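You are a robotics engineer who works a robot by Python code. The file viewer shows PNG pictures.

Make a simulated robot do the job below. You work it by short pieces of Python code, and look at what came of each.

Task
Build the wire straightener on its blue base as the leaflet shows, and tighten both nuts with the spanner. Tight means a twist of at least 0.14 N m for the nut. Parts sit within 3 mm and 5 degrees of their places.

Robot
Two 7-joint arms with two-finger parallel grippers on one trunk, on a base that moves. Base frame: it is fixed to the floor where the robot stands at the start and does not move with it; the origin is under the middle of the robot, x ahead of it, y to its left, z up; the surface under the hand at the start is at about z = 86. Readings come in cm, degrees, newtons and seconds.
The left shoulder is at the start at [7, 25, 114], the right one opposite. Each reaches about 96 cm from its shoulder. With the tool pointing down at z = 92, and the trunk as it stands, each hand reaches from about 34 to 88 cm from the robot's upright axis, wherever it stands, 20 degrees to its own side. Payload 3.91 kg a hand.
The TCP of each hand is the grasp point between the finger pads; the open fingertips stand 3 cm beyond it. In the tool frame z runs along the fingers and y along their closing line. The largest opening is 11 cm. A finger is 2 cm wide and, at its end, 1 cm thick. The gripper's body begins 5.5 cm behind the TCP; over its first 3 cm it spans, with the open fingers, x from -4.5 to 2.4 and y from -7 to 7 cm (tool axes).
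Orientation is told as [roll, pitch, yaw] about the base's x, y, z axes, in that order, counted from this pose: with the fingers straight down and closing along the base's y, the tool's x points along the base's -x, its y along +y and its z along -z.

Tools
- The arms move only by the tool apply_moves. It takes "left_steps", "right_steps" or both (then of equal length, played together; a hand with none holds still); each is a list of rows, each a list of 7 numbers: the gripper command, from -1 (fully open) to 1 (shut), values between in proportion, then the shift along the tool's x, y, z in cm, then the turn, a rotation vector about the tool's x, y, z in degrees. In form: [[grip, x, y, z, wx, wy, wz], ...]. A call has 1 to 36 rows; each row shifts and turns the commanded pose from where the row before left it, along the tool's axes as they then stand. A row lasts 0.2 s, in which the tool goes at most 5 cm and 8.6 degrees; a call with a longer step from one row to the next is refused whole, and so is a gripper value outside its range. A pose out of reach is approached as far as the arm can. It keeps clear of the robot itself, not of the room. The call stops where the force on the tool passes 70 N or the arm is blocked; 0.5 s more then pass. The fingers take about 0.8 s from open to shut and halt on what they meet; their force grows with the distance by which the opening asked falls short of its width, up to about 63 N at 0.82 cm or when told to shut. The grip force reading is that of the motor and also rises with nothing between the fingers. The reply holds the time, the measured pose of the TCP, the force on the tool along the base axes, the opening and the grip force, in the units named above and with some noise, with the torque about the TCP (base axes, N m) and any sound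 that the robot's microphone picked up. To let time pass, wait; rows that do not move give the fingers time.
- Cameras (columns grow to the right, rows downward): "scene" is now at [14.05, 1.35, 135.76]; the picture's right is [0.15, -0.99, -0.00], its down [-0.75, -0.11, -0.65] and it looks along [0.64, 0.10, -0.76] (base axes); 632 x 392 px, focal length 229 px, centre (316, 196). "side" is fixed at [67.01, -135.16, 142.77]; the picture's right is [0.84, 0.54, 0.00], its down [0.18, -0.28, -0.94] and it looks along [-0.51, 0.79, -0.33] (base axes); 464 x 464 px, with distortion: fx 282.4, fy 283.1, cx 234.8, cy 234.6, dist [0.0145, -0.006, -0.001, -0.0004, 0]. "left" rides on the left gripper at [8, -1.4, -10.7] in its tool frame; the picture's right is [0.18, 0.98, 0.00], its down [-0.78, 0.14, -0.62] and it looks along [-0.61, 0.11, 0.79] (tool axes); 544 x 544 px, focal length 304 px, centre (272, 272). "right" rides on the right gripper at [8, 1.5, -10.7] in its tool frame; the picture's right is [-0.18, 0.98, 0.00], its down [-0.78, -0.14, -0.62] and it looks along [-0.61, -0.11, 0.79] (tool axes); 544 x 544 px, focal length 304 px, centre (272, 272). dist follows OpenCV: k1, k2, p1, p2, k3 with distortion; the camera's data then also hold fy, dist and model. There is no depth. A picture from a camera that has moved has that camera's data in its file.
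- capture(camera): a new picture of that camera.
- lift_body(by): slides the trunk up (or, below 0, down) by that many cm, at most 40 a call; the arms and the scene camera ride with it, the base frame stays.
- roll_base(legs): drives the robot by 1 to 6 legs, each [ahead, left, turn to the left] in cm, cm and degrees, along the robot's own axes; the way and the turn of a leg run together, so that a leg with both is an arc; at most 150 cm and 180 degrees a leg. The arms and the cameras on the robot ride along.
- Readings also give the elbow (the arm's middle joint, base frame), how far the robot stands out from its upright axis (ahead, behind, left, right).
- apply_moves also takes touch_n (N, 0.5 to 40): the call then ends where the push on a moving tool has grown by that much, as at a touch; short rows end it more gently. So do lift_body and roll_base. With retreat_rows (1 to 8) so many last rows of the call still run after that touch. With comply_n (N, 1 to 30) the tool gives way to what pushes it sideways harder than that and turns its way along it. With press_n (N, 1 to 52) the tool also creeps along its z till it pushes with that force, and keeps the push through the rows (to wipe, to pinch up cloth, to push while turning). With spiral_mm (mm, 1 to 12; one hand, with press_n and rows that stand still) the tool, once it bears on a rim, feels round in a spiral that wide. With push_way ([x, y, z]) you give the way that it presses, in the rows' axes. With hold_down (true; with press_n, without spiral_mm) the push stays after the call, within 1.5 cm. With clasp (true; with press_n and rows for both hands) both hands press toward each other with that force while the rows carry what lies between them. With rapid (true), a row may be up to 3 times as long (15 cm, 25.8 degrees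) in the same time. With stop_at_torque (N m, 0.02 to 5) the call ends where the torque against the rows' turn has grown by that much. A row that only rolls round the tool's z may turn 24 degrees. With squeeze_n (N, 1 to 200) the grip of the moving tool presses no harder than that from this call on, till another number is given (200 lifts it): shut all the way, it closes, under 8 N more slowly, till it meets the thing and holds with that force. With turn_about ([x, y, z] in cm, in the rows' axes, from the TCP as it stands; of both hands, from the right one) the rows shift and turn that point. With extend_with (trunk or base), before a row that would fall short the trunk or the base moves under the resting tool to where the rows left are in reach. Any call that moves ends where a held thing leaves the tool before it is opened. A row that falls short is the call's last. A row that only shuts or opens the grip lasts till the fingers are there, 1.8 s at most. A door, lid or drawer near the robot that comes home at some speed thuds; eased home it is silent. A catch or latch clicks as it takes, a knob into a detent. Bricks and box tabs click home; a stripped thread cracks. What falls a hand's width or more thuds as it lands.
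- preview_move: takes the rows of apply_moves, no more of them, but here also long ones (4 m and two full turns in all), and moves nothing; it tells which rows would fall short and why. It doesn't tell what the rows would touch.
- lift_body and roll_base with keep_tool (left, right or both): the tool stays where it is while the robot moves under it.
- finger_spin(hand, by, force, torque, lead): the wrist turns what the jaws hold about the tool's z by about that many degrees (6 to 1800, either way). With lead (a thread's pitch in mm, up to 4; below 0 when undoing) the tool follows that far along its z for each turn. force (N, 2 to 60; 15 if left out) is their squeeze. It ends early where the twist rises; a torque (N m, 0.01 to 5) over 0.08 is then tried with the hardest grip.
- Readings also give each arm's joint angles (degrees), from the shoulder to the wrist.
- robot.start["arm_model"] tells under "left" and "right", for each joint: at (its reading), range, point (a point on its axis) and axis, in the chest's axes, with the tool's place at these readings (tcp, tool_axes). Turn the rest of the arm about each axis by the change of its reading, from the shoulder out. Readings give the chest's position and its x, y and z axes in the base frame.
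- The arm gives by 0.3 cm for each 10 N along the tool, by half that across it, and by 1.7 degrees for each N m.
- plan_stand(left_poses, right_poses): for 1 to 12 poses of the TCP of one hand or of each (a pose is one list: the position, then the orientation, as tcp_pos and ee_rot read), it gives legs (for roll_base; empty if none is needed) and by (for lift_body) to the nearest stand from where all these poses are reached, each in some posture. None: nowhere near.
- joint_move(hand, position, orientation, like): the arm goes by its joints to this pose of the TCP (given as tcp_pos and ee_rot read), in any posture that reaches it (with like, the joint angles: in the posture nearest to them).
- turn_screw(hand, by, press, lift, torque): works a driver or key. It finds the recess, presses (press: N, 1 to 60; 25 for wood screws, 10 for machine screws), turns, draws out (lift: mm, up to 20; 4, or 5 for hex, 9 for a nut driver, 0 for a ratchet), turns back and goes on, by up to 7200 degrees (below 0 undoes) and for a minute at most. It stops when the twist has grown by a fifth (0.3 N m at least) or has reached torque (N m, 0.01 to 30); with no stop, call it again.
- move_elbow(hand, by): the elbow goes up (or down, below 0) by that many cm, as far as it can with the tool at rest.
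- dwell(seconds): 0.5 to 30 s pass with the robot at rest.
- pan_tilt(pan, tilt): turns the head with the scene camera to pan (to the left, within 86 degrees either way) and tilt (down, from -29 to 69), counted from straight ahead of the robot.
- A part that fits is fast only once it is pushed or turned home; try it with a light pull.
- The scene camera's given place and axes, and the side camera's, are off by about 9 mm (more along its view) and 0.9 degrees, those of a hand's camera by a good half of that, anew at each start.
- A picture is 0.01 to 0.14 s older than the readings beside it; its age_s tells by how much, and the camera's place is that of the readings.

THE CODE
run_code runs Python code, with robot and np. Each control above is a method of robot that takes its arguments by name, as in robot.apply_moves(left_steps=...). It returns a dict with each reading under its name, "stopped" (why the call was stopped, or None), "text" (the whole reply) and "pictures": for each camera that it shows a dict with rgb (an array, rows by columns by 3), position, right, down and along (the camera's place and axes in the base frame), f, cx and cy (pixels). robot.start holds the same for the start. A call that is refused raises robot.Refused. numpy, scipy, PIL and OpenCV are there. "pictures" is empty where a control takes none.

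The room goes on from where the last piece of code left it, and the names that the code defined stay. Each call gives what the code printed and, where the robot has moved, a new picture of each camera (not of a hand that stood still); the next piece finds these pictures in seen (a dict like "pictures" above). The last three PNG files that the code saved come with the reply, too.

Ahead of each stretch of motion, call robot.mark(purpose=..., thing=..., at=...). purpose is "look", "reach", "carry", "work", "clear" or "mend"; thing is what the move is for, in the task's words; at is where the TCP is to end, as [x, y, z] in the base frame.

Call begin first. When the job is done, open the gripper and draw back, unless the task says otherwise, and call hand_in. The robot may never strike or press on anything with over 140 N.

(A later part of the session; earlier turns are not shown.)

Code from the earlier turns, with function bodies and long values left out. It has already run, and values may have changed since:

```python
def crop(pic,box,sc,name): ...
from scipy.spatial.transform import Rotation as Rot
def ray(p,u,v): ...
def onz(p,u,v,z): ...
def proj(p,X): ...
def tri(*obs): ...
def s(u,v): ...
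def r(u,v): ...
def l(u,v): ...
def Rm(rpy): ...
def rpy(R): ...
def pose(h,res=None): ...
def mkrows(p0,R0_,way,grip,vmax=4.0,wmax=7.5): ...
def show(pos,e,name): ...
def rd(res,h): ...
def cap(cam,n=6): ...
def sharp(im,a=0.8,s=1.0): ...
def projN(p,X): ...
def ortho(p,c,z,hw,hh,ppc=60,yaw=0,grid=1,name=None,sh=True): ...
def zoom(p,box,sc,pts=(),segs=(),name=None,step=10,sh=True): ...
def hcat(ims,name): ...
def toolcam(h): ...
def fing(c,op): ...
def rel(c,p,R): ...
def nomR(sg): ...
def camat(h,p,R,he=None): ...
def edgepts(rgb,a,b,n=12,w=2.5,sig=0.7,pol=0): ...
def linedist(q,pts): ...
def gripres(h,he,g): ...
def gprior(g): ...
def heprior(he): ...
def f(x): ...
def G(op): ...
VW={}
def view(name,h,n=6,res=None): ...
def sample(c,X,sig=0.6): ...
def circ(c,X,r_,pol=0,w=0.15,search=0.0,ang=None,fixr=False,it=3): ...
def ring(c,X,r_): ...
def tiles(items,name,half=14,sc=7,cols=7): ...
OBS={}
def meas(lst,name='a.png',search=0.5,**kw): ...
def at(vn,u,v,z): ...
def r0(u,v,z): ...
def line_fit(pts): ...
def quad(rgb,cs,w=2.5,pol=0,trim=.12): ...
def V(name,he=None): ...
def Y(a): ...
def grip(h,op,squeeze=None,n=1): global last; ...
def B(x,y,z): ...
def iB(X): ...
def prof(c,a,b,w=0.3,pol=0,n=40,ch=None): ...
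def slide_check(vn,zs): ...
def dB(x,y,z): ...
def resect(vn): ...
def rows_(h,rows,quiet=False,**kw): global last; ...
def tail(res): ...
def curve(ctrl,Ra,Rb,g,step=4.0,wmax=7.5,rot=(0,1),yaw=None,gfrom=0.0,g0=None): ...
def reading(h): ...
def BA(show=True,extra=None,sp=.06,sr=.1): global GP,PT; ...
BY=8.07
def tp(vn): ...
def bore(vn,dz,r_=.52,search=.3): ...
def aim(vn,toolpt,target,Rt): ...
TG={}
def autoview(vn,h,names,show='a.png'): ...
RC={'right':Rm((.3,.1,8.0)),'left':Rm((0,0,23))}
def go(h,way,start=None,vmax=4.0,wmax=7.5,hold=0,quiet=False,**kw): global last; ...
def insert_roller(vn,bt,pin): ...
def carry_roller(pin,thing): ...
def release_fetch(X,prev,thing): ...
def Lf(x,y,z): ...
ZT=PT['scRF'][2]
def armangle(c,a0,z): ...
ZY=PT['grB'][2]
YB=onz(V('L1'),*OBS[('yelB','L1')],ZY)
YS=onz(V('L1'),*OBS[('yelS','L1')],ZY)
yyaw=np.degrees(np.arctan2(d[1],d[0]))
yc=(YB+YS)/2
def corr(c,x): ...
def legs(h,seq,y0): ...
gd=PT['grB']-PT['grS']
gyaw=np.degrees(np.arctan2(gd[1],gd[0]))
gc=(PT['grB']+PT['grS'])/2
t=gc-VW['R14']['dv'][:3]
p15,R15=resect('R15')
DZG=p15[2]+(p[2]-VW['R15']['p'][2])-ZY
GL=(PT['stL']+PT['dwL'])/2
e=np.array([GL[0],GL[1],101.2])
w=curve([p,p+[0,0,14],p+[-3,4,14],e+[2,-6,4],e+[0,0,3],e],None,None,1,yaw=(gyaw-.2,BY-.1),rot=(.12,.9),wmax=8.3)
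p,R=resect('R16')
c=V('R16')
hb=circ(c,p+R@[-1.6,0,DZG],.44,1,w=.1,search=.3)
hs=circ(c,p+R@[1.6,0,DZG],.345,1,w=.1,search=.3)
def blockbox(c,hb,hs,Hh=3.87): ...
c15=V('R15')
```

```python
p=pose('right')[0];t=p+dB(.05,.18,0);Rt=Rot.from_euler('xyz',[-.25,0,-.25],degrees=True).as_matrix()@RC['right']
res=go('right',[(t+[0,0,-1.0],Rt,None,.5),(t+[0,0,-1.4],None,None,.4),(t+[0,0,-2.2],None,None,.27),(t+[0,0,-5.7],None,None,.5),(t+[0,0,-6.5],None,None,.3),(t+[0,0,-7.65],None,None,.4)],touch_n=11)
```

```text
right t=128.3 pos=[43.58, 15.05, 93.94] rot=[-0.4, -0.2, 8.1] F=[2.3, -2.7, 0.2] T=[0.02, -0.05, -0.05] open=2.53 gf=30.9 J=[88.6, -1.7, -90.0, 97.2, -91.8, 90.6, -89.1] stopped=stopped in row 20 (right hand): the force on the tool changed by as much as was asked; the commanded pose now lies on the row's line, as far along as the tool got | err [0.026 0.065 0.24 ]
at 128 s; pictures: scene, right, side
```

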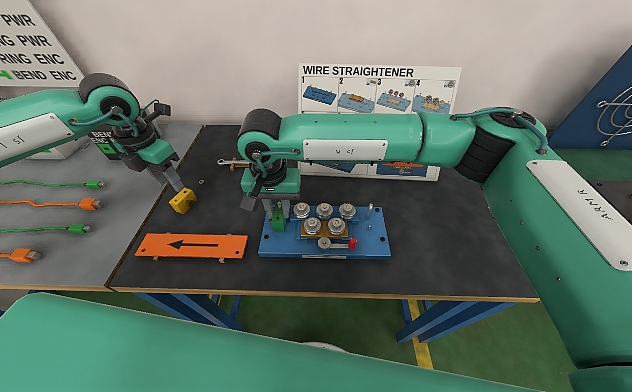

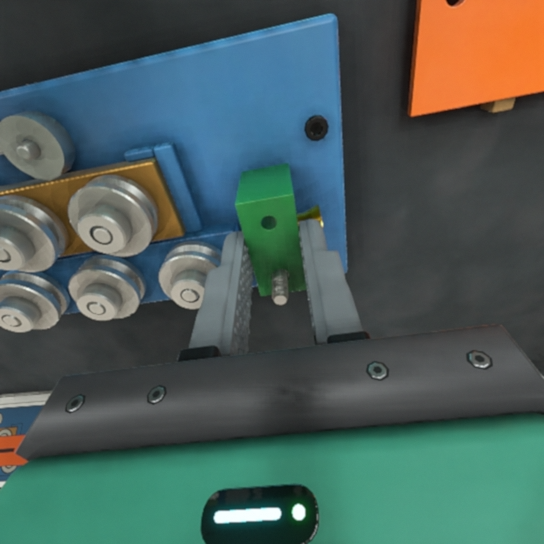

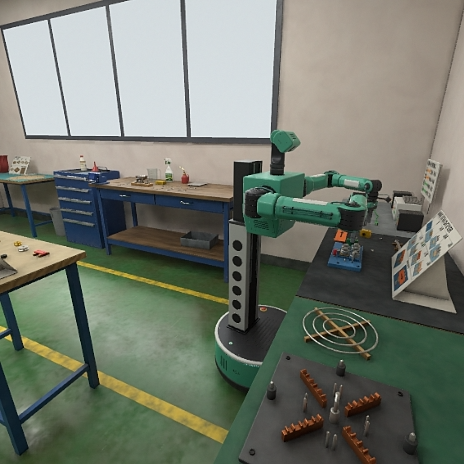

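```python
p,R=pose('right');e=np.array([42,-27,103.])
robot.mark(purpose='clear',thing='green guide block',at=e.tolist())
w=[(p,None,G(3.6)),(p,None,G(3.6)),(p+[0,0,1.5],None,None,1.5),(p+[0,0,4.2],None,None,3)]+curve([p+[0,0,4.2],p+[0,-2,9],e+[0,8,1],e],None,None,G(3.6),yaw=(8,38),step=4.5)
go('right',w,start='tg',hold=1)
meas([('yelB','L13',YB,.44,1),('yelS','L13',YS,.34,1),('nutA','L13',[54.55,42.2,86.7],.39,1)],search=.6,w=.1,name='c.png')
c=V('L13');YB=onz(c,*OBS[('yelB','L13')],ZY);YS=onz(c,*OBS[('yelS','L13')],ZY);d=YB-YS;yyaw=np.degrees(np.arctan2(d[1],d[0]));yc=(YB+YS)/2;print(yyaw,yc,np.linalg.norm(d),pose('left')[0],VW['L13']['p'])
t=yc.copy();t[2]=ZY-1.0+3
robot.mark(purpose='reach',thing='yellow guide block',at=t.round(1).tolist())
Rt=Rot.from_euler('xyz',[0,-.3,0],degrees=True).as_matrix()@Y(180+yyaw)
go('left',[(t+[0,0,1.5],Rt,None,2.5),(t,None,None,.8)],hold=1)
RC['left']=Y(180+yyaw)
view('L14','left')
```

```text
right t=132.0 pos=[42.2, -27.02, 102.83] rot=[0.1, 0.1, 38.4] F=[-0.8, 0.1, -0.1] T=[-0.01, 0.02, -0.02] open=3.64 gf=0.0 J=[88.5, 63.6, -74.4, 130.8, -81.1, 101.0, -150.4] stopped=None | err [ 0.2  -0.02 -0.17]
yelB L13 [47.473 42.175 89.931] 0.445 0.005 48
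yelS L13 [44.363 42.896 89.931] 0.337 0.01 48
nutA L13 [54.535 42.544 86.7  ] 0.398 0.005 48
-13.050003863351458 [45.918 42.535 89.931] 3.1922030324513457 [45.76 42.76 97.08] [45.6  42.69 97.11]
left t=133.7 pos=[45.86, 42.38, 91.94] rot=[0.1, 0.7, 166.9] F=[0.3, 0.2, 0.3] T=[-0.02, 0.02, 0.03] open=4.25 gf=0.0 J=[92.7, 80.5, -98.3, 119.6, -92.7, 84.1, 26.2] stopped=None | err [-0.058 -0.155  0.009]
at 134 s; pictures: scene, right, left, side, c.png
```

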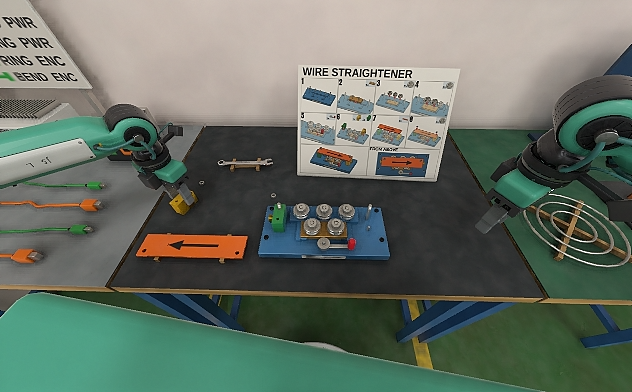

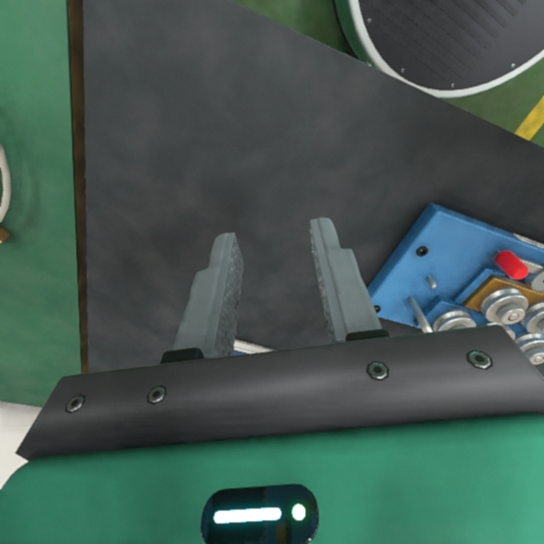

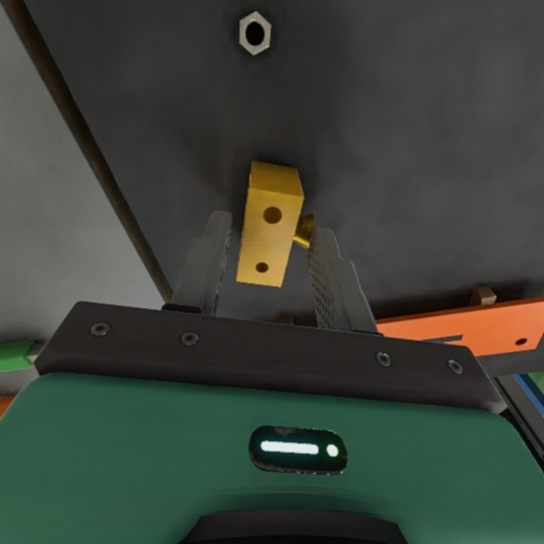

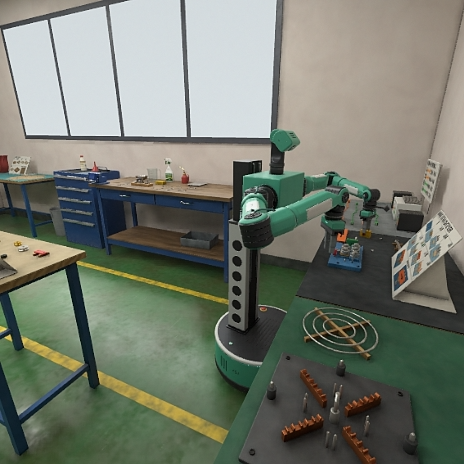

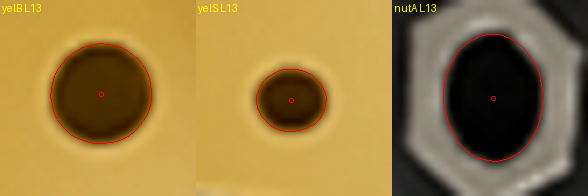

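```python
meas([('yelB','L14',YB,.44,1),('yelS','L14',YS,.34,1),('nutA','L14',[54.55,42.5,86.7],.39,1)],search=.3,w=.1,name='c.png')
OBS.pop(('yelB','L13'));OBS.pop(('yelS','L13'));OBS.pop(('nutA','L13'))
grip('left',None,squeeze=30)
p,RG=pose('left');DZY=p[2]-ZY;print(DZY)
GRt=(PT['stR']+PT['dwR'])/2;e=np.array([GRt[0],GRt[1],101.1])
robot.mark(purpose='carry',thing='yellow guide block',at=[round(GRt[0],1),round(GRt[1],1),93.9])
w=curve([p,p+[0,0,14],p+[0,-6,14],e+[0,8,4],e+[0,0,3],e],None,None,1,yaw=(180+yyaw,180+BY),rot=(.12,.9))
go('left',w,hold=3)
autoview('L15','left',['pM','pL','pR','pC','stL','scRF'],show='b.png')
```

```text
yelB L14 [47.58  42.199 89.931] 0.452 0.005 48
yelS L14 [44.483 42.916 89.931] 0.343 0.006 48
nutA L14 [54.585 42.562 86.7  ] 0.407 0.004 48
left t=135.4 pos=[45.87, 42.37, 91.96] rot=[0.3, 0.5, 167.0] F=[0.3, -0.8, 0.9] T=[-0.01, -0.03, -0.02] open=2.54 gf=30.8 J=[92.7, 80.5, -98.2, 119.5, -92.5, 84.2, 26.0] stopped=None
2.028792274072643
left t=139.9 pos=[46.44, -6.19, 101.5] rot=[0.4, 0.4, -172.0] F=[0.2, 1.1, -1.5] T=[-0.02, -0.02, -0.03] open=2.54 gf=31.0 J=[102.0, 11.6, -92.9, 105.1, -79.5, 86.2, 100.8] stopped=None | err [-0.23   0.125  0.4  ]
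skip pR
skip pC
skip scRF
L15 dv [ 0.075  0.029 -0.012  0.01  -0.045 -0.05 ] rms px 0.01
at 140 s; pictures: scene, left, side, c.png, b.png
```

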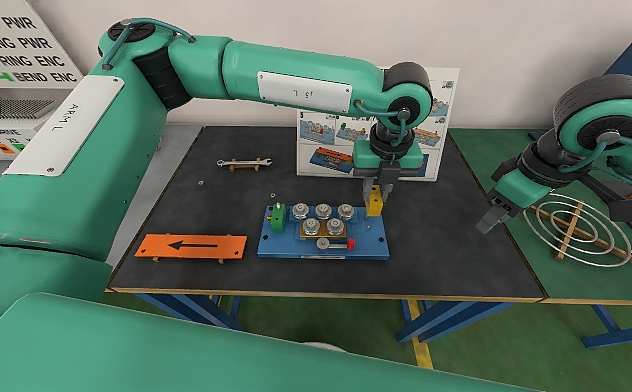

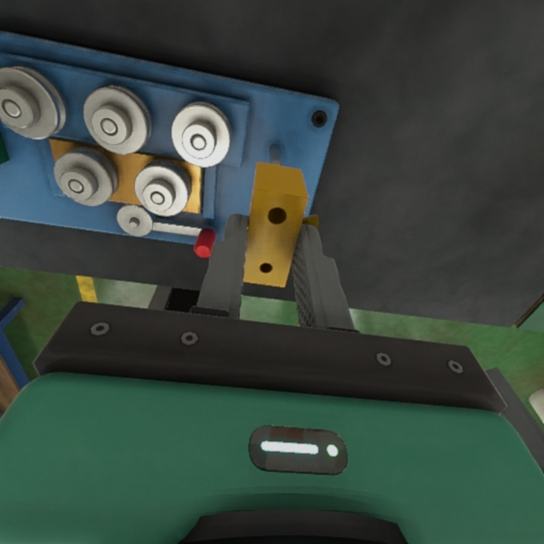

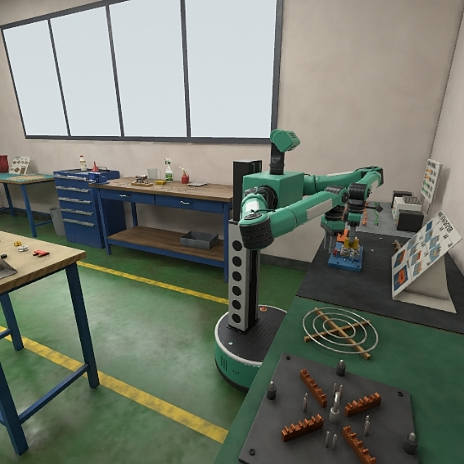

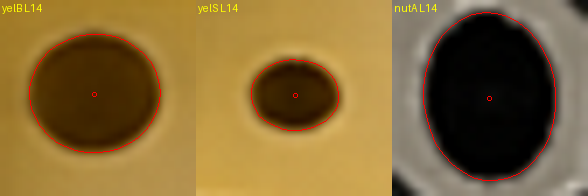

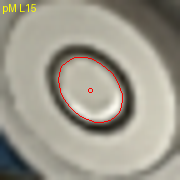

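```python
for k in ('sL2','sR2'): PT[k]=onz(V('L10'),*OBS[(k,'L10')],PT['pM'][2])
meas([('pR','L15',PT['pR'],.395,-1),('sL2','L15',PT['sL2'],.395,-1),('sR2','L15',PT['sR2'],.395,-1),('scRB','L15',PT['scRB'],.6,1)],search=.1,w=.06,name='b.png')
p,R=resect('L15');c=V('L15')
hb=circ(c,p+R@[1.6,0,DZY],.44,1,w=.1,search=.3);hs=circ(c,p+R@[-1.6,0,DZY],.345,1,w=.1,search=.3)
print(hb['r'],hs['r'],np.linalg.norm(hb['X']-hs['X']));print(iB(hb['X']),iB(hs['X']));print('stud',iB(PT['stR']),'dowel',iB(PT['dwR']))
print('down axis',(R@RG.T)@[0,0,-3.87])
zoom(c,(225,130,335,295),6,segs=blockbox(c,hb['X'],hs['X'])+[ring(c,PT['stR']*[1,1,0]+[0,0,ZT],.4)],name='a.png')
```

```text
pR L15 [48.052 -0.861 91.811] 0.358 0.006 48
sL2 L15 [42.497  6.843 91.834] 0.372 0.006 48
sR2 L15 [43.32   1.318 91.834] 0.358 0.007 48
scRB L15 [51.329 -8.602 88.093] 0.582 0.009 48
L15 dv [ 0.103  0.019 -0.031  0.07   0.144 -0.024] rms px 0.16
0.44938993378642594 0.3316408496952329 3.204952195558124
[ -0.538 -10.652  99.448] [ -3.743 -10.644  99.433]
stud [ -0.533 -10.788  93.687] dowel [ -3.752 -10.791  89.366]
down axis [-0.015 -0.003 -3.87 ]
at 140 s; pictures: b.png, a.png
```

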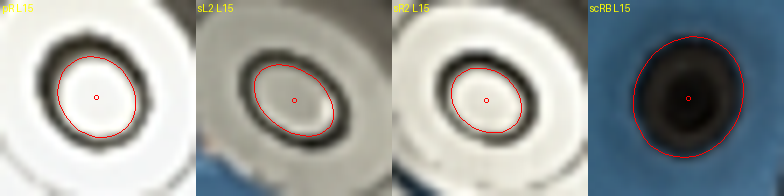

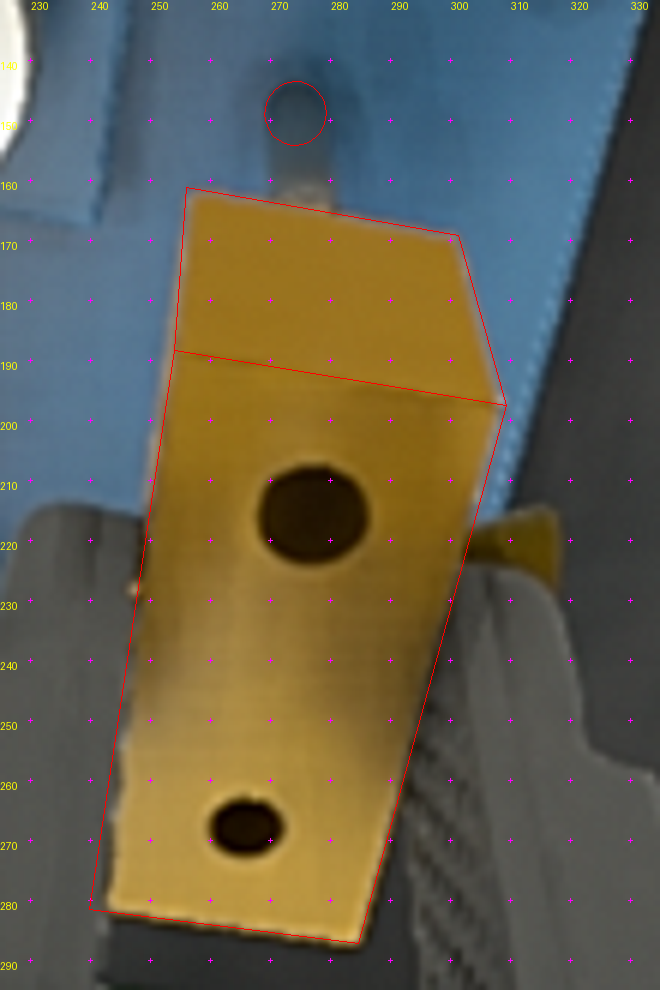

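```python
p=pose('left')[0];t=p+dB(.015,-.14,0)
res=go('left',[(t+[0,0,-1.1],None,None,.55),(t+[0,0,-1.5],None,None,.4),(t+[0,0,-2.3],None,None,.27),(t+[0,0,-5.8],None,None,.5),(t+[0,0,-6.7],None,None,.3),(t+[0,0,-7.9],None,None,.4)],touch_n=11)
```

```text
left t=144.7 pos=[46.73, -6.39, 94.13] rot=[0.0, 0.5, -171.9] F=[-1.0, 2.4, -0.1] T=[0.16, 0.02, -0.03] open=2.54 gf=30.9 J=[96.3, 10.6, -98.2, 105.1, -86.5, 81.7, 101.9] stopped=stopped in row 20 (left hand): the force on the tool changed by as much as was asked; the commanded pose now lies on the row's line, as far along as the tool got | err [ 0.255 -0.063  0.53 ]
at 145 s; pictures: scene, left, side
```

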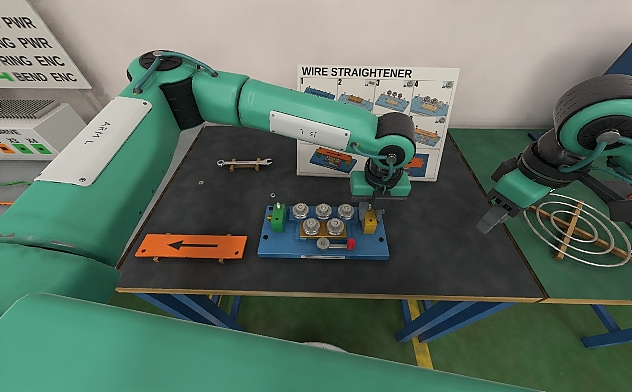

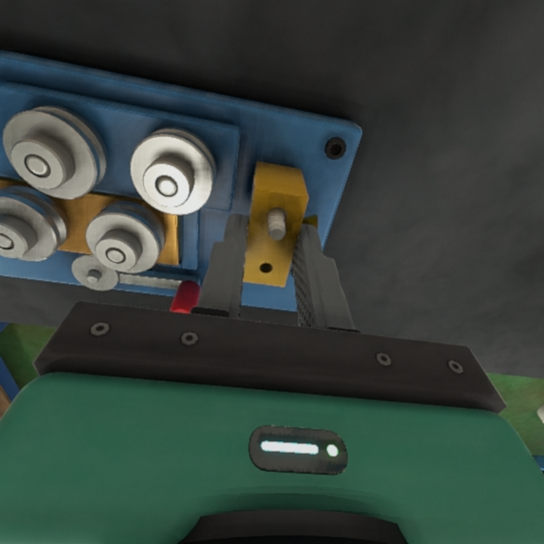

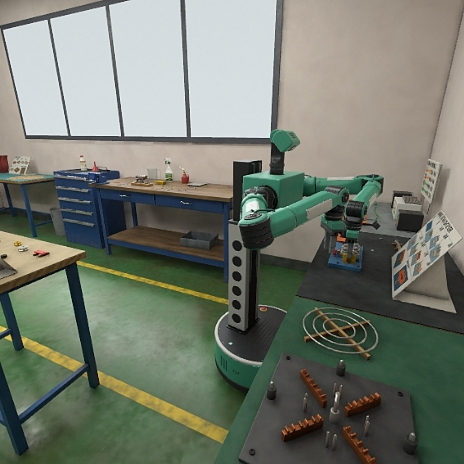

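```python
p,R=pose('left')
robot.mark(purpose='clear',thing='yellow guide block',at=(p+[0,0,4.2]).round(1).tolist())
go('left',[(p,None,G(3.6)),(p,None,G(3.6)),(p+[0,0,1.5],None,None,1.5),(p+[0,0,4.2],None,None,3)],start='tg',quiet=True)
p=TG['left'][0];e=np.array([34.3,33.7,98.])
robot.mark(purpose='reach',thing='orange cover',at=e.tolist())
RC['left']=Rot.from_euler('xyz',[.15,.35,0],degrees=True).as_matrix()@RC['left']
go('left',curve([p,p+[0,2,5],e+[3,-8,5],e],None,None,G(7.3),yaw=(188,277.85),rot=(.05,.95),gfrom=.15,g0=G(3.6)),start='tg',wmax=8.2,hold=3)
view('L16','left');SC4=cap('scene',8)
```

```text
left t=150.5 pos=[34.12, 33.52, 97.35] rot=[0.7, -0.5, -82.1] F=[-0.2, 0.2, 0.3] T=[-0.01, -0.03, 0.0] open=7.33 gf=0.1 J=[103.8, 83.8, -99.7, 143.6, -86.5, 90.3, 157.4] stopped=None | err [-0.18 -0.18 -0.65]
at 151 s; pictures: scene, left, side
```

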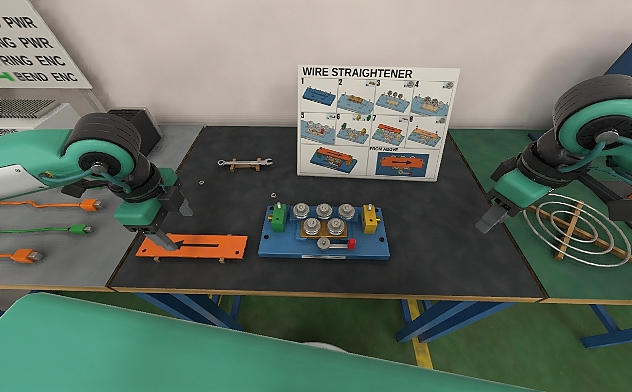

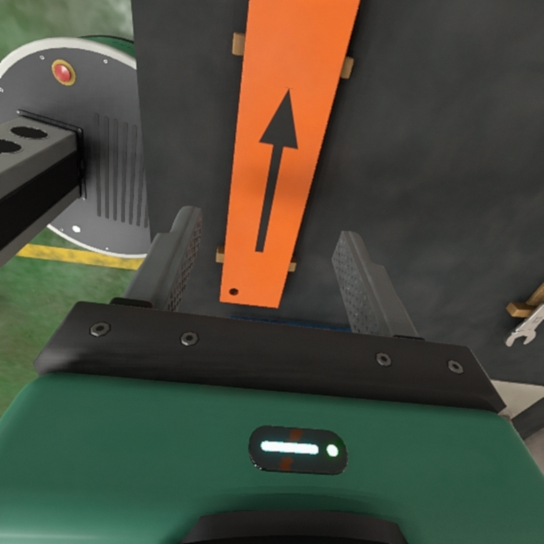

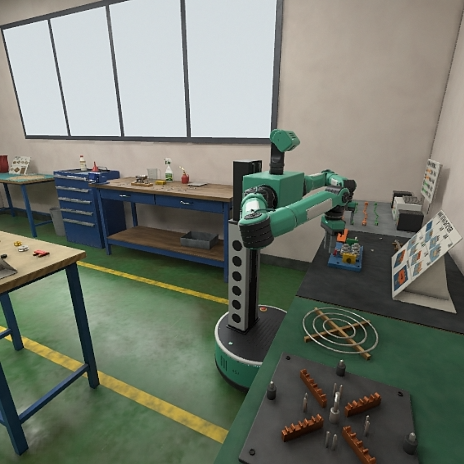

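```python
RC['left']=pose('left')[1]
X0=np.array([34.18,22.8,87.7])
meas([('cvR','L16',X0,.47,1),('cvR','L13',X0,.47,1),('cvR','L14',X0,.47,1)],search=.5,w=.12,name='c.png')
print(tri(*[(V(v),*OBS[('cvR',v)]) for v in ('L16','L13','L14')]))
ortho(V('L16'),(34.3,33.7),87.7,13,4,52,yaw=7.85,name='a.png')
hcat([zoom(V('R16'),(360,0,470,105),6),zoom(V('L14'),(460,280,544,360),7)],'b.png')
```

```text
cvR L16 [34.197 22.905 87.7  ] 0.422 0.017 48
cvR L13 [34.12  22.781 87.7  ] 0.439 0.015 48
cvR L14 [34.272 22.973 87.7  ] 0.418 0.015 48
(array([34.19 , 22.874, 87.693]), [0.02, 0.08, 0.06])
at 151 s; pictures: c.png, a.png, b.png
```

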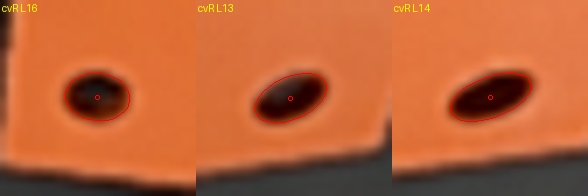

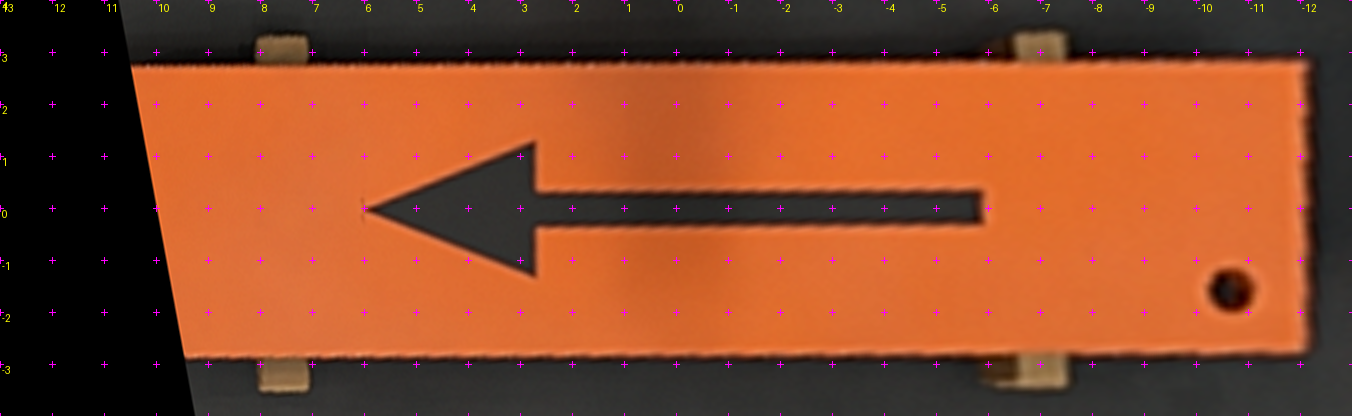

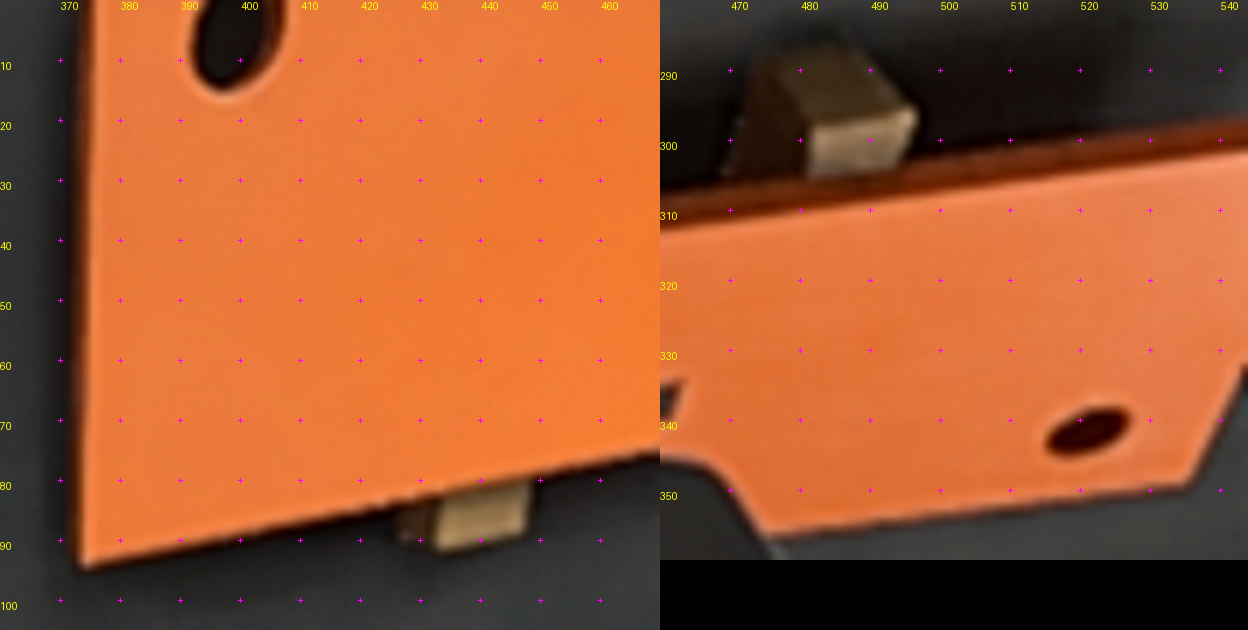

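```python
def frame(c0,yaw):
    a=np.radians(yaw);return lambda x,y,z:np.array([c0[0]+x*np.cos(a)-y*np.sin(a),c0[1]+x*np.sin(a)+y*np.cos(a),z])
def coverfit(c,c0,yaw,z,y0=-5,y1=8,pr=True):
    """c0,yaw: guess; the arrow points along the frame's +y. Returns centre, yaw, width"""
    for it in range(2):
        F=frame(c0,yaw);ch=(1,0,-1)
        a=2.8-prof(c,F(2.8,y0,z),F(2.8,y1,z),w=.3,ch=ch,n=60);b=-2.8-prof(c,F(-2.8,y0,z),F(-2.8,y1,z),w=.3,ch=(-1,0,1),n=60)
        sl_=((a[1]+b[1])-(a[0]+b[0]))/2/((y1-y0)/2);xm=(a[2]+b[2])/2-sl_*(y0+y1)/2
        hb_=[2.6+prof(c,F(s0,2.6,z),F(s1,2.6,z),w=.4,ch=(-1,0,0))[2] for s0,s1 in ((.45,1.0),(-1.0,-.45))]
        tl=-6.0+prof(c,F(-.2,-6,z),F(.2,-6,z),w=.4,ch=(-1,0,0))[2]
        c0=F(xm,np.mean(hb_)-2.6,z);yaw=yaw-np.degrees(sl_)
    if pr: print('centre',c0,'yaw',round(yaw,2),'width',a-b,'head',hb_,'tail',round(tl,3))
    return c0,yaw,(a-b)[2],tl-np.mean(hb_)
cc,cy,cw,tl=coverfit(V('L16'),(34.3,33.8),8.0,87.7)
F=frame(cc,cy);h_=onz(V('L16'),*OBS[('cvR','L16')],87.7);a=np.radians(cy);d=h_-cc;print('hole in cover frame',d[0]*np.cos(a)+d[1]*np.sin(a),-d[0]*np.sin(a)+d[1]*np.cos(a))
t=np.array([cc[0],cc[1],90.25])
robot.mark(purpose='reach',thing='orange cover',at=t.round(1).tolist())
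go('left',[(t+[0,0,3.5],Y(270+cy),None,2),(t+[0,0,1],None,None,1.5),(t,None,None,.6)],hold=2)
view('L17','left')
for z in (87.6,87.7,87.8): coverfit(V('L17'),cc,cy,z,y0=-1.5,y1=7)
```

```text
centre [34.254 33.794 87.7  ] yaw 8.13 width [5.64  5.635 5.635] head [np.float64(2.6050000000000004), np.float64(2.6000000000000005)] tail -5.965
hole in cover frame -1.5965587247672197 -10.770638090460595
left t=152.2 pos=[34.41, 33.87, 90.36] rot=[0.2, -0.1, -81.7] F=[0.7, -0.4, 0.8] T=[-0.03, 0.03, 0.01] open=7.33 gf=0.2 J=[94.2, 83.4, -105.1, 142.2, -98.7, 82.7, 157.7] stopped=None | err [0.156 0.076 0.11 ]
centre [34.374 33.644 87.6  ] yaw 8.03 width [5.625 5.625 5.625] head [np.float64(2.6000000000000005), np.float64(2.6000000000000005)] tail -6.035
centre [34.356 33.684 87.7  ] yaw 8.03 width [5.59  5.585 5.585] head [np.float64(2.6000000000000005), np.float64(2.6000000000000005)] tail -5.975
centre [34.338 33.725 87.8  ] yaw 8.0 width [5.545 5.545 5.545] head [np.float64(2.6000000000000005), np.float64(2.6000000000000005)] tail -5.915
at 152 s; pictures: scene, left, side
```

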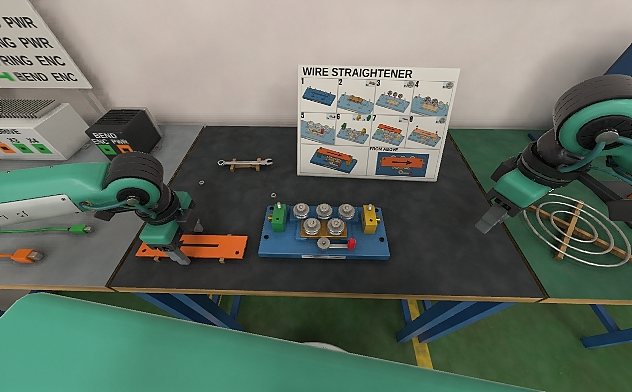

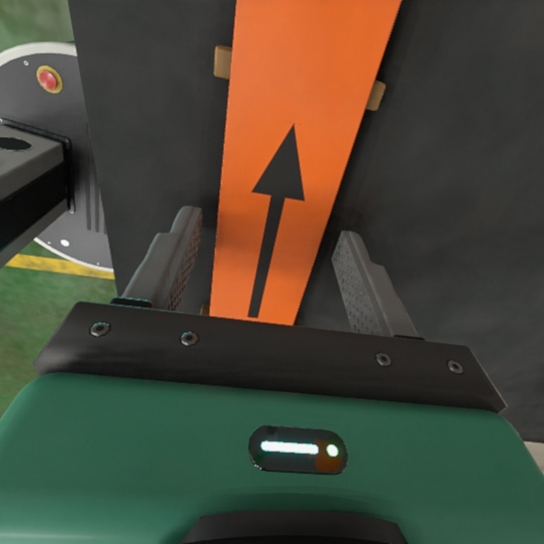

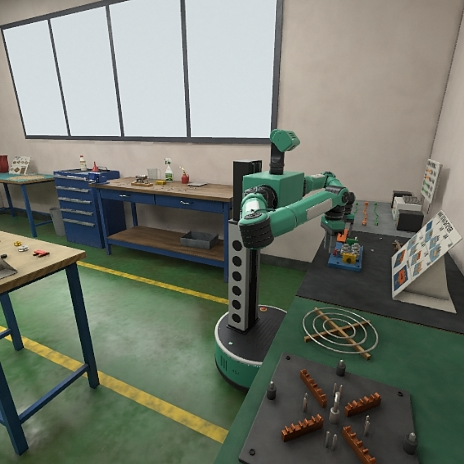

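```python
p,R=pose('left');go('left',[(p+[-.04,-.1,-.2],None)],quiet=True)
grip('left',None,squeeze=45)
view('L18','left');p,R=pose('left')
for z in (87.6,87.7): cg=coverfit(V('L18'),cc,cy,z,y0=-.5,y1=7)
print(p,R.T@(cg[0]-p))
```

```text
left t=153.8 pos=[34.22, 33.82, 90.08] rot=[0.1, -0.1, -81.7] F=[0.0, 0.3, 2.4] T=[-0.01, -0.03, 0.03] open=5.55 gf=41.9 J=[93.8, 83.2, -105.2, 142.3, -99.0, 82.4, 157.9] stopped=None
centre [34.227 33.747 87.6  ] yaw 7.98 width [5.575 5.595 5.585] head [np.float64(2.6000000000000005), np.float64(2.6000000000000005)] tail -5.97
centre [34.208 33.787 87.7  ] yaw 7.98 width [5.535 5.555 5.545] head [np.float64(2.6000000000000005), np.float64(2.6000000000000005)] tail -5.91
[34.22 33.82 90.08] [-0.027 -0.021  2.38 ]
at 154 s; pictures: scene, left, side
```

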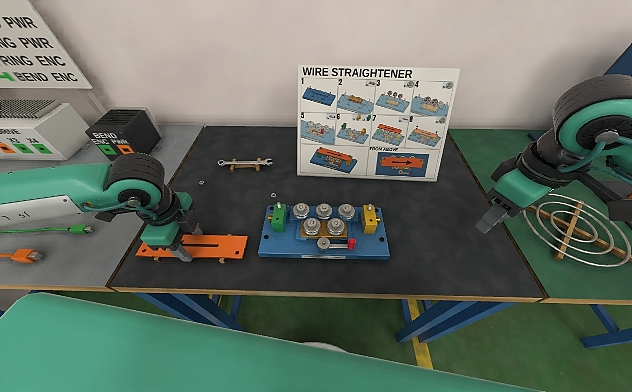

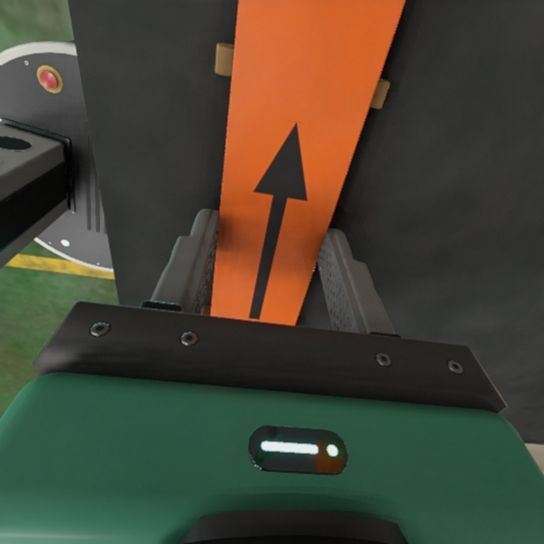

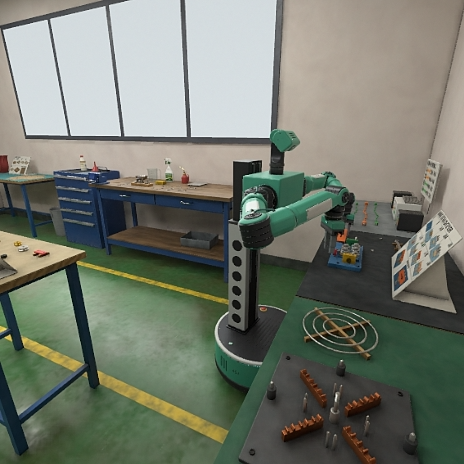

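```python
CV=(PT['stL']+PT['stR'])/2+dB(-1.6,0,0);e=np.array([CV[0],CV[1],98.2])
robot.mark(purpose='carry',thing='orange cover',at=[round(CV[0],1),round(CV[1],1),95.0])
p,R=pose('left')
w=curve([p,p+[0,0,11],p+[4,-2,13],e+[0,8,4],e+[0,0,3],e],None,None,1,yaw=(270+cy,90+BY+.1),rot=(.17,.92),wmax=8.0,step=3)
print(len(w),[ (x[0].round(0).tolist(),round(rpy(x[1])[2])) for x in w[::3]])
go('left',w,wmax=8.5,hold=3)
view('L19','left');SC5=cap('scene',8);view('R17','right')
```

```text
26 [([34.0, 34.0, 93.0], -82), ([36.0, 32.0, 98.0], -96), ([38.0, 29.0, 100.0], -119), ([39.0, 25.0, 101.0], -143), ([41.0, 22.0, 102.0], -167), ([42.0, 18.0, 102.0], 169), ([43.0, 14.0, 102.0], 145), ([44.0, 10.0, 101.0], 121), ([45.0, 6.0, 100.0], 98)]
left t=160.5 pos=[45.16, 4.3, 98.26] rot=[-0.3, 0.2, 98.1] F=[0.3, -0.2, -1.3] T=[-0.03, 0.0, 0.01] open=5.56 gf=42.3 J=[97.9, 27.1, -93.2, 118.3, -84.2, 86.8, 8.9] stopped=None | err [-0.002 -0.065  0.06 ]
at 161 s; pictures: scene, left, side
```

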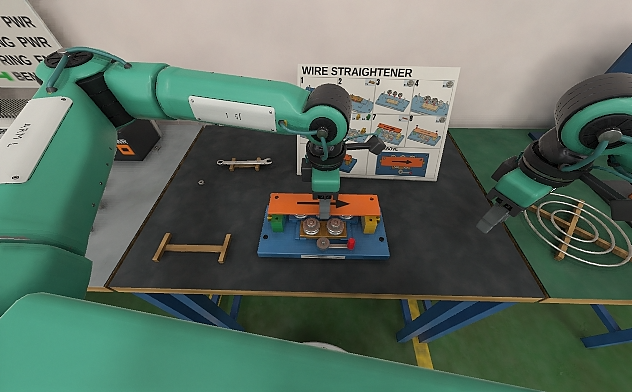

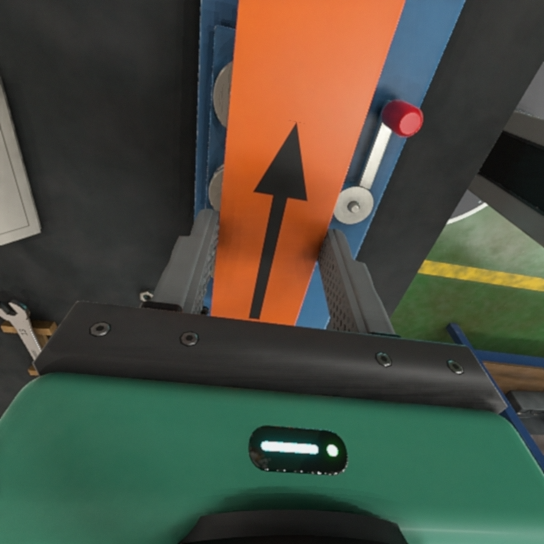

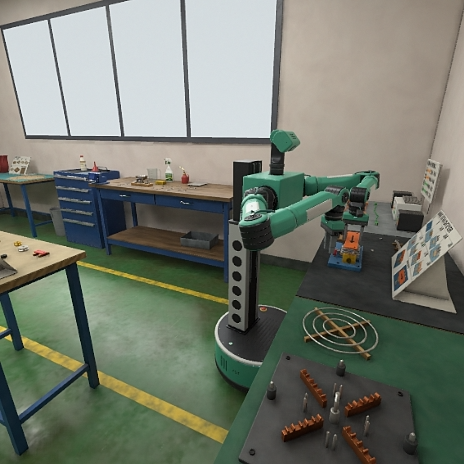

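```python
ZT=PT['scRF'][2]
def bedges(c,spec):
    out=[]
    for x0,ya,yb,z,sg in spec:
        e=x0-prof(c,B(x0,ya,z),B(x0,yb,z),w=.35,ch=(-sg*.5,0,sg*1));out.append(e);print(x0,(ya,yb),e)
    return out
print('R11');bedges(V('R11'),[(-10.4,-13,-6,ZT,-1),(-10.4,6,13,ZT,-1),(3.2,9,13,ZT,1)])
print('R4');bedges(V('R4'),[(3.2,-12,-9,ZT,1),(3.2,9,13,ZT,1)])
print('L15');bedges(V('L15'),[(3.2,-13,-5,ZT,1),(3.2,-5,5,ZT,1),(-10.4,2,8,ZT,-1)])
print('L12');bedges(V('L12'),[(-10.4,6,11,ZT,-1),(-10.4,-13,-10,ZT,-1)])
c=V('L19');print('L19');bedges(c,[(-10.4,-9,-1,ZT,-1),(3.2,-9,2,ZT,1)])
o=circ(c,PT['pC'],.3,-1,w=.08,search=.25);print('pC',iB(o['X']),o['r'])
p,R=tp('L19')
for dz in (2.45,2.55): cg=coverfit(c,p,BY+180,p[2]-dz,y0=-.5,y1=7);print(iB(cg[0]))
ortho(c,B(-4,-2,0),ZT,9,8.5,60,yaw=BY,name='a.png')
zoom(V('R17'),(370,230,480,340),8,name='b.png')
```

```text
R11
-10.4 (-13, -6) [-10.715 -10.715 -10.715]
-10.4 (6, 13) [-10.725 -10.72  -10.725]
3.2 (9, 13) [3.14 3.16 3.15]
R4
3.2 (-12, -9) [3.205 3.2   3.2  ]
3.2 (9, 13) [3.19  3.175 3.185]
L15
3.2 (-13, -5) [3.515 3.52  3.515]
3.2 (-5, 5) [3.52 3.52 3.52]
-10.4 (2, 8) [-10.505 -10.5   -10.505]
L12
-10.4 (6, 11) [-10.435 -10.43  -10.43 ]
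-10.4 (-13, -10) [-10.445 -10.45  -10.445]
L19
-10.4 (-9, -1) [-10.57  -10.565 -10.57 ]
3.2 (-9, 2) [3.27  3.28  3.275]
pC [-8.268 -0.071 89.727] 0.2519282055561639
centre [45.167  4.359 95.81 ] yaw 187.76 width [5.535 5.575 5.565] head [np.float64(2.6000000000000005), np.float64(2.5950000000000006)] tail -5.91
[-2.132 -0.01  95.81 ]
centre [45.151  4.4   95.71 ] yaw 187.8 width [5.57  5.615 5.605] head [np.float64(2.6000000000000005), np.float64(2.5950000000000006)] tail -5.975
[-2.142  0.032 95.71 ]
at 161 s; pictures: a.png, b.png
```

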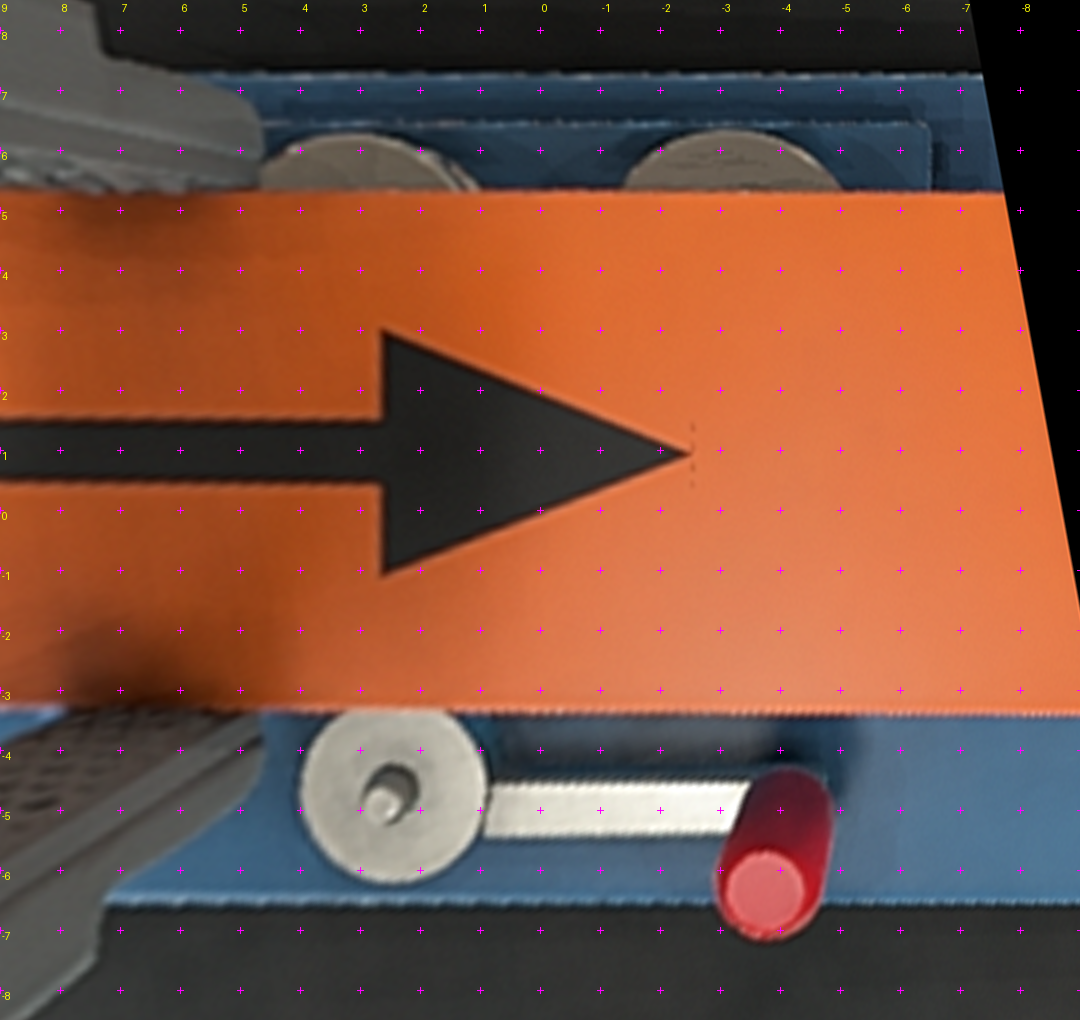

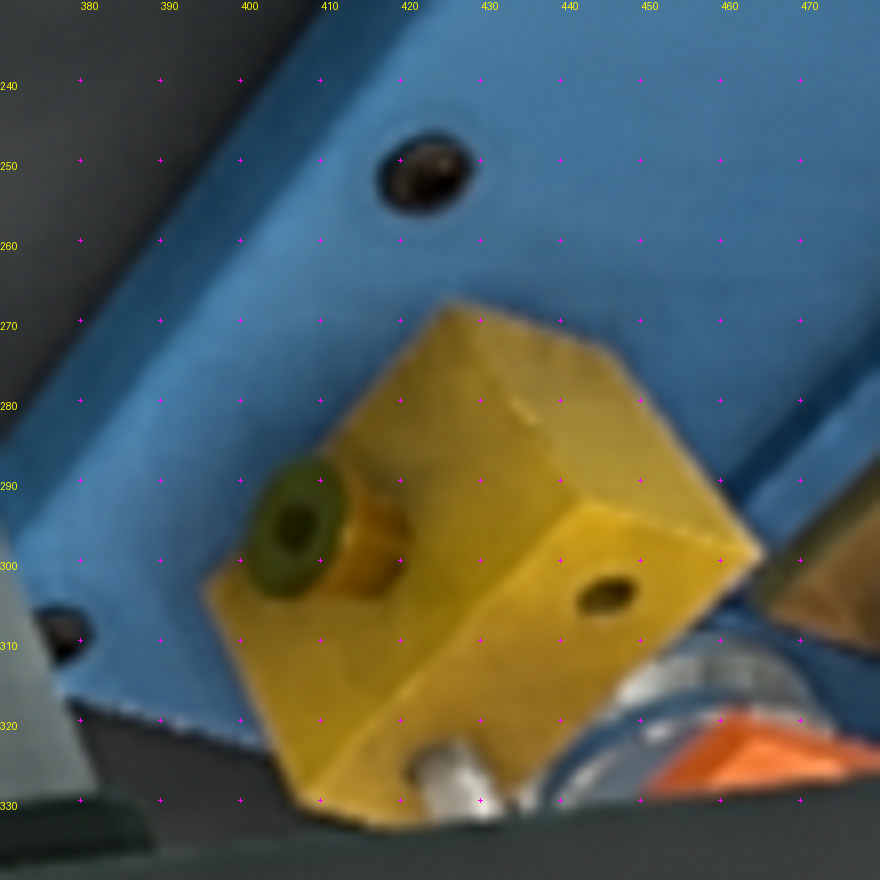

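```python
def widths(c,c0,yaw,z,ys):
    F=frame(c0,yaw);o=[]
    for y0,y1 in ys:
        a=2.8-prof(c,F(2.8,y0,z),F(2.8,y1,z),w=.3,ch=(1,0,-.3))[2];b=-2.8-prof(c,F(-2.8,y0,z),F(-2.8,y1,z),w=.3,ch=(-1,0,.3))[2];o.append((round(float(a-b),3),round(float(a+b)/2,3)))
    return o
ys=[(-5,-3),(1.5,3.5),(4,6),(6,8)]
print(widths(V('L17'),(34.356,33.684),8.03,87.7,ys))
print(widths(V('L18'),(34.227,33.747),7.98,87.6,ys))
print(widths(V('L19'),(45.151,4.4),187.8,95.71,ys))
zoom(SC5,(255,180,400,265),9,name='a.png')
zoom(cap('side'),(325,220,375,275),16,name='b.png')
```

```text
[(5.6, -0.0), (5.59, -0.0), (5.585, 0.002), (5.57, -0.0)]
[(5.605, 0.007), (5.605, 0.002), (5.6, -0.0), (5.585, -0.003)]
[(5.615, 0.002), (5.605, 0.002), (5.62, -0.0), (5.62, -0.0)]
at 161 s; pictures: a.png, b.png
```

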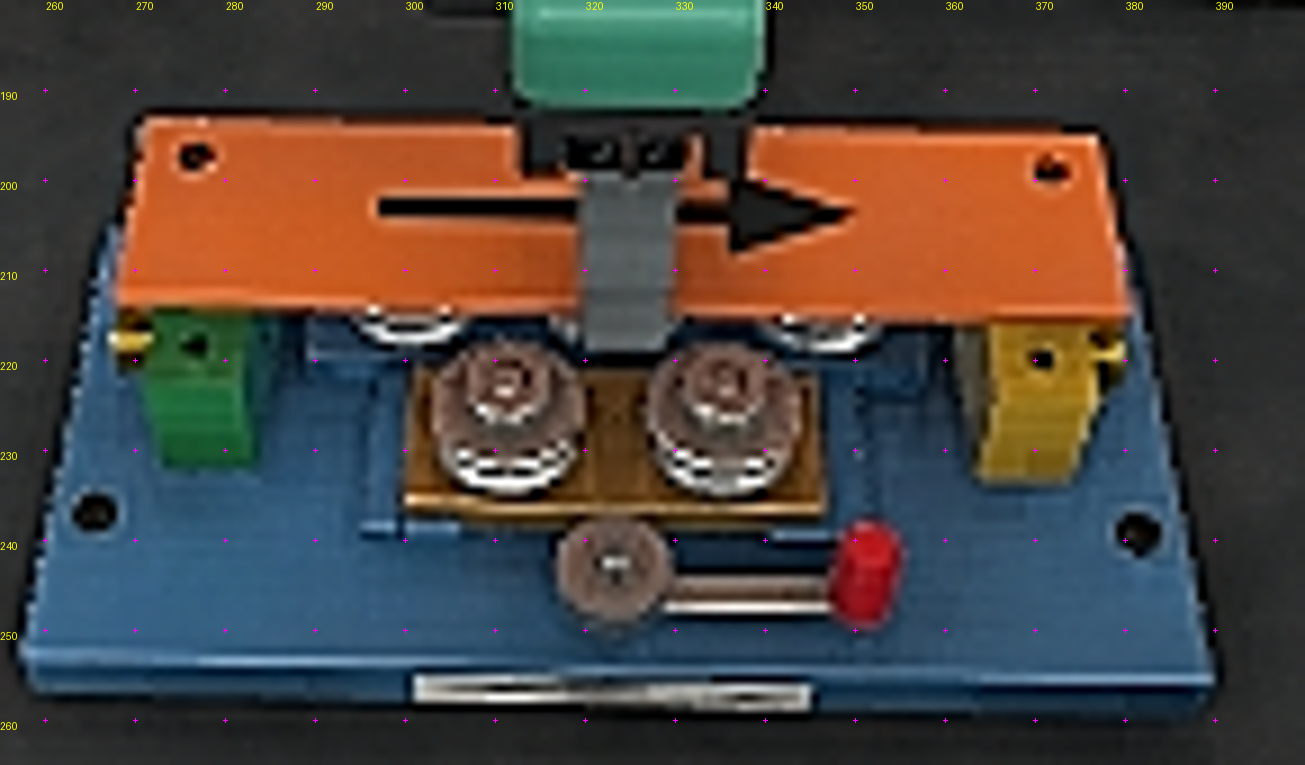

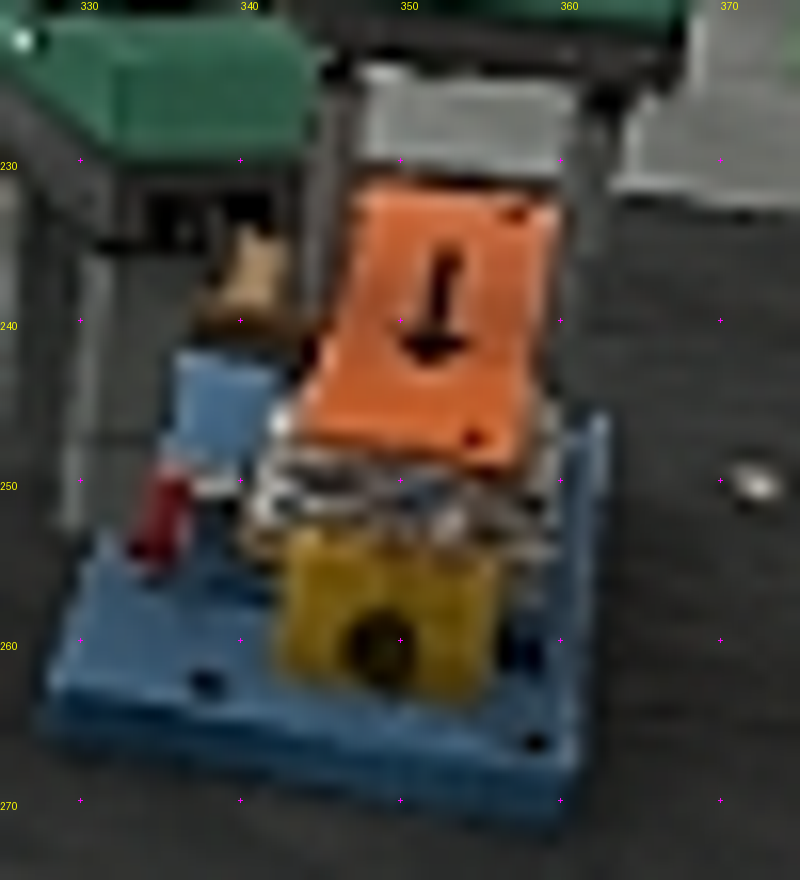

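```python
p=pose('left')[0];t=p+dB(-.01,-.08,0);Rt=Rot.from_euler('z',.2,degrees=True).as_matrix()@RC['left']
res=go('left',[(t+[0,0,-.8],Rt,None,.4),(t+[0,0,-1.2],None,None,.4),(t+[0,0,-2.1],None,None,.2),(t+[0,0,-3.7],None,None,.3)],touch_n=9)
SC6=cap('scene',6);zoom(SC6,(255,180,400,265),9,name='a.png')
```

```text
left t=164.3 pos=[45.05, 4.03, 94.95] rot=[0.0, 0.0, 98.2] F=[0.2, 0.2, -0.5] T=[0.03, 0.07, -0.03] open=5.56 gf=42.0 J=[95.0, 26.7, -95.4, 118.2, -87.9, 85.1, 9.4] stopped=stopped in row 15 (left hand): the force on the tool changed by as much as was asked; the commanded pose now lies on the row's line, as far along as the tool got | err [-0.111 -0.189  0.39 ]
at 164 s; pictures: scene, left, side, a.png
```

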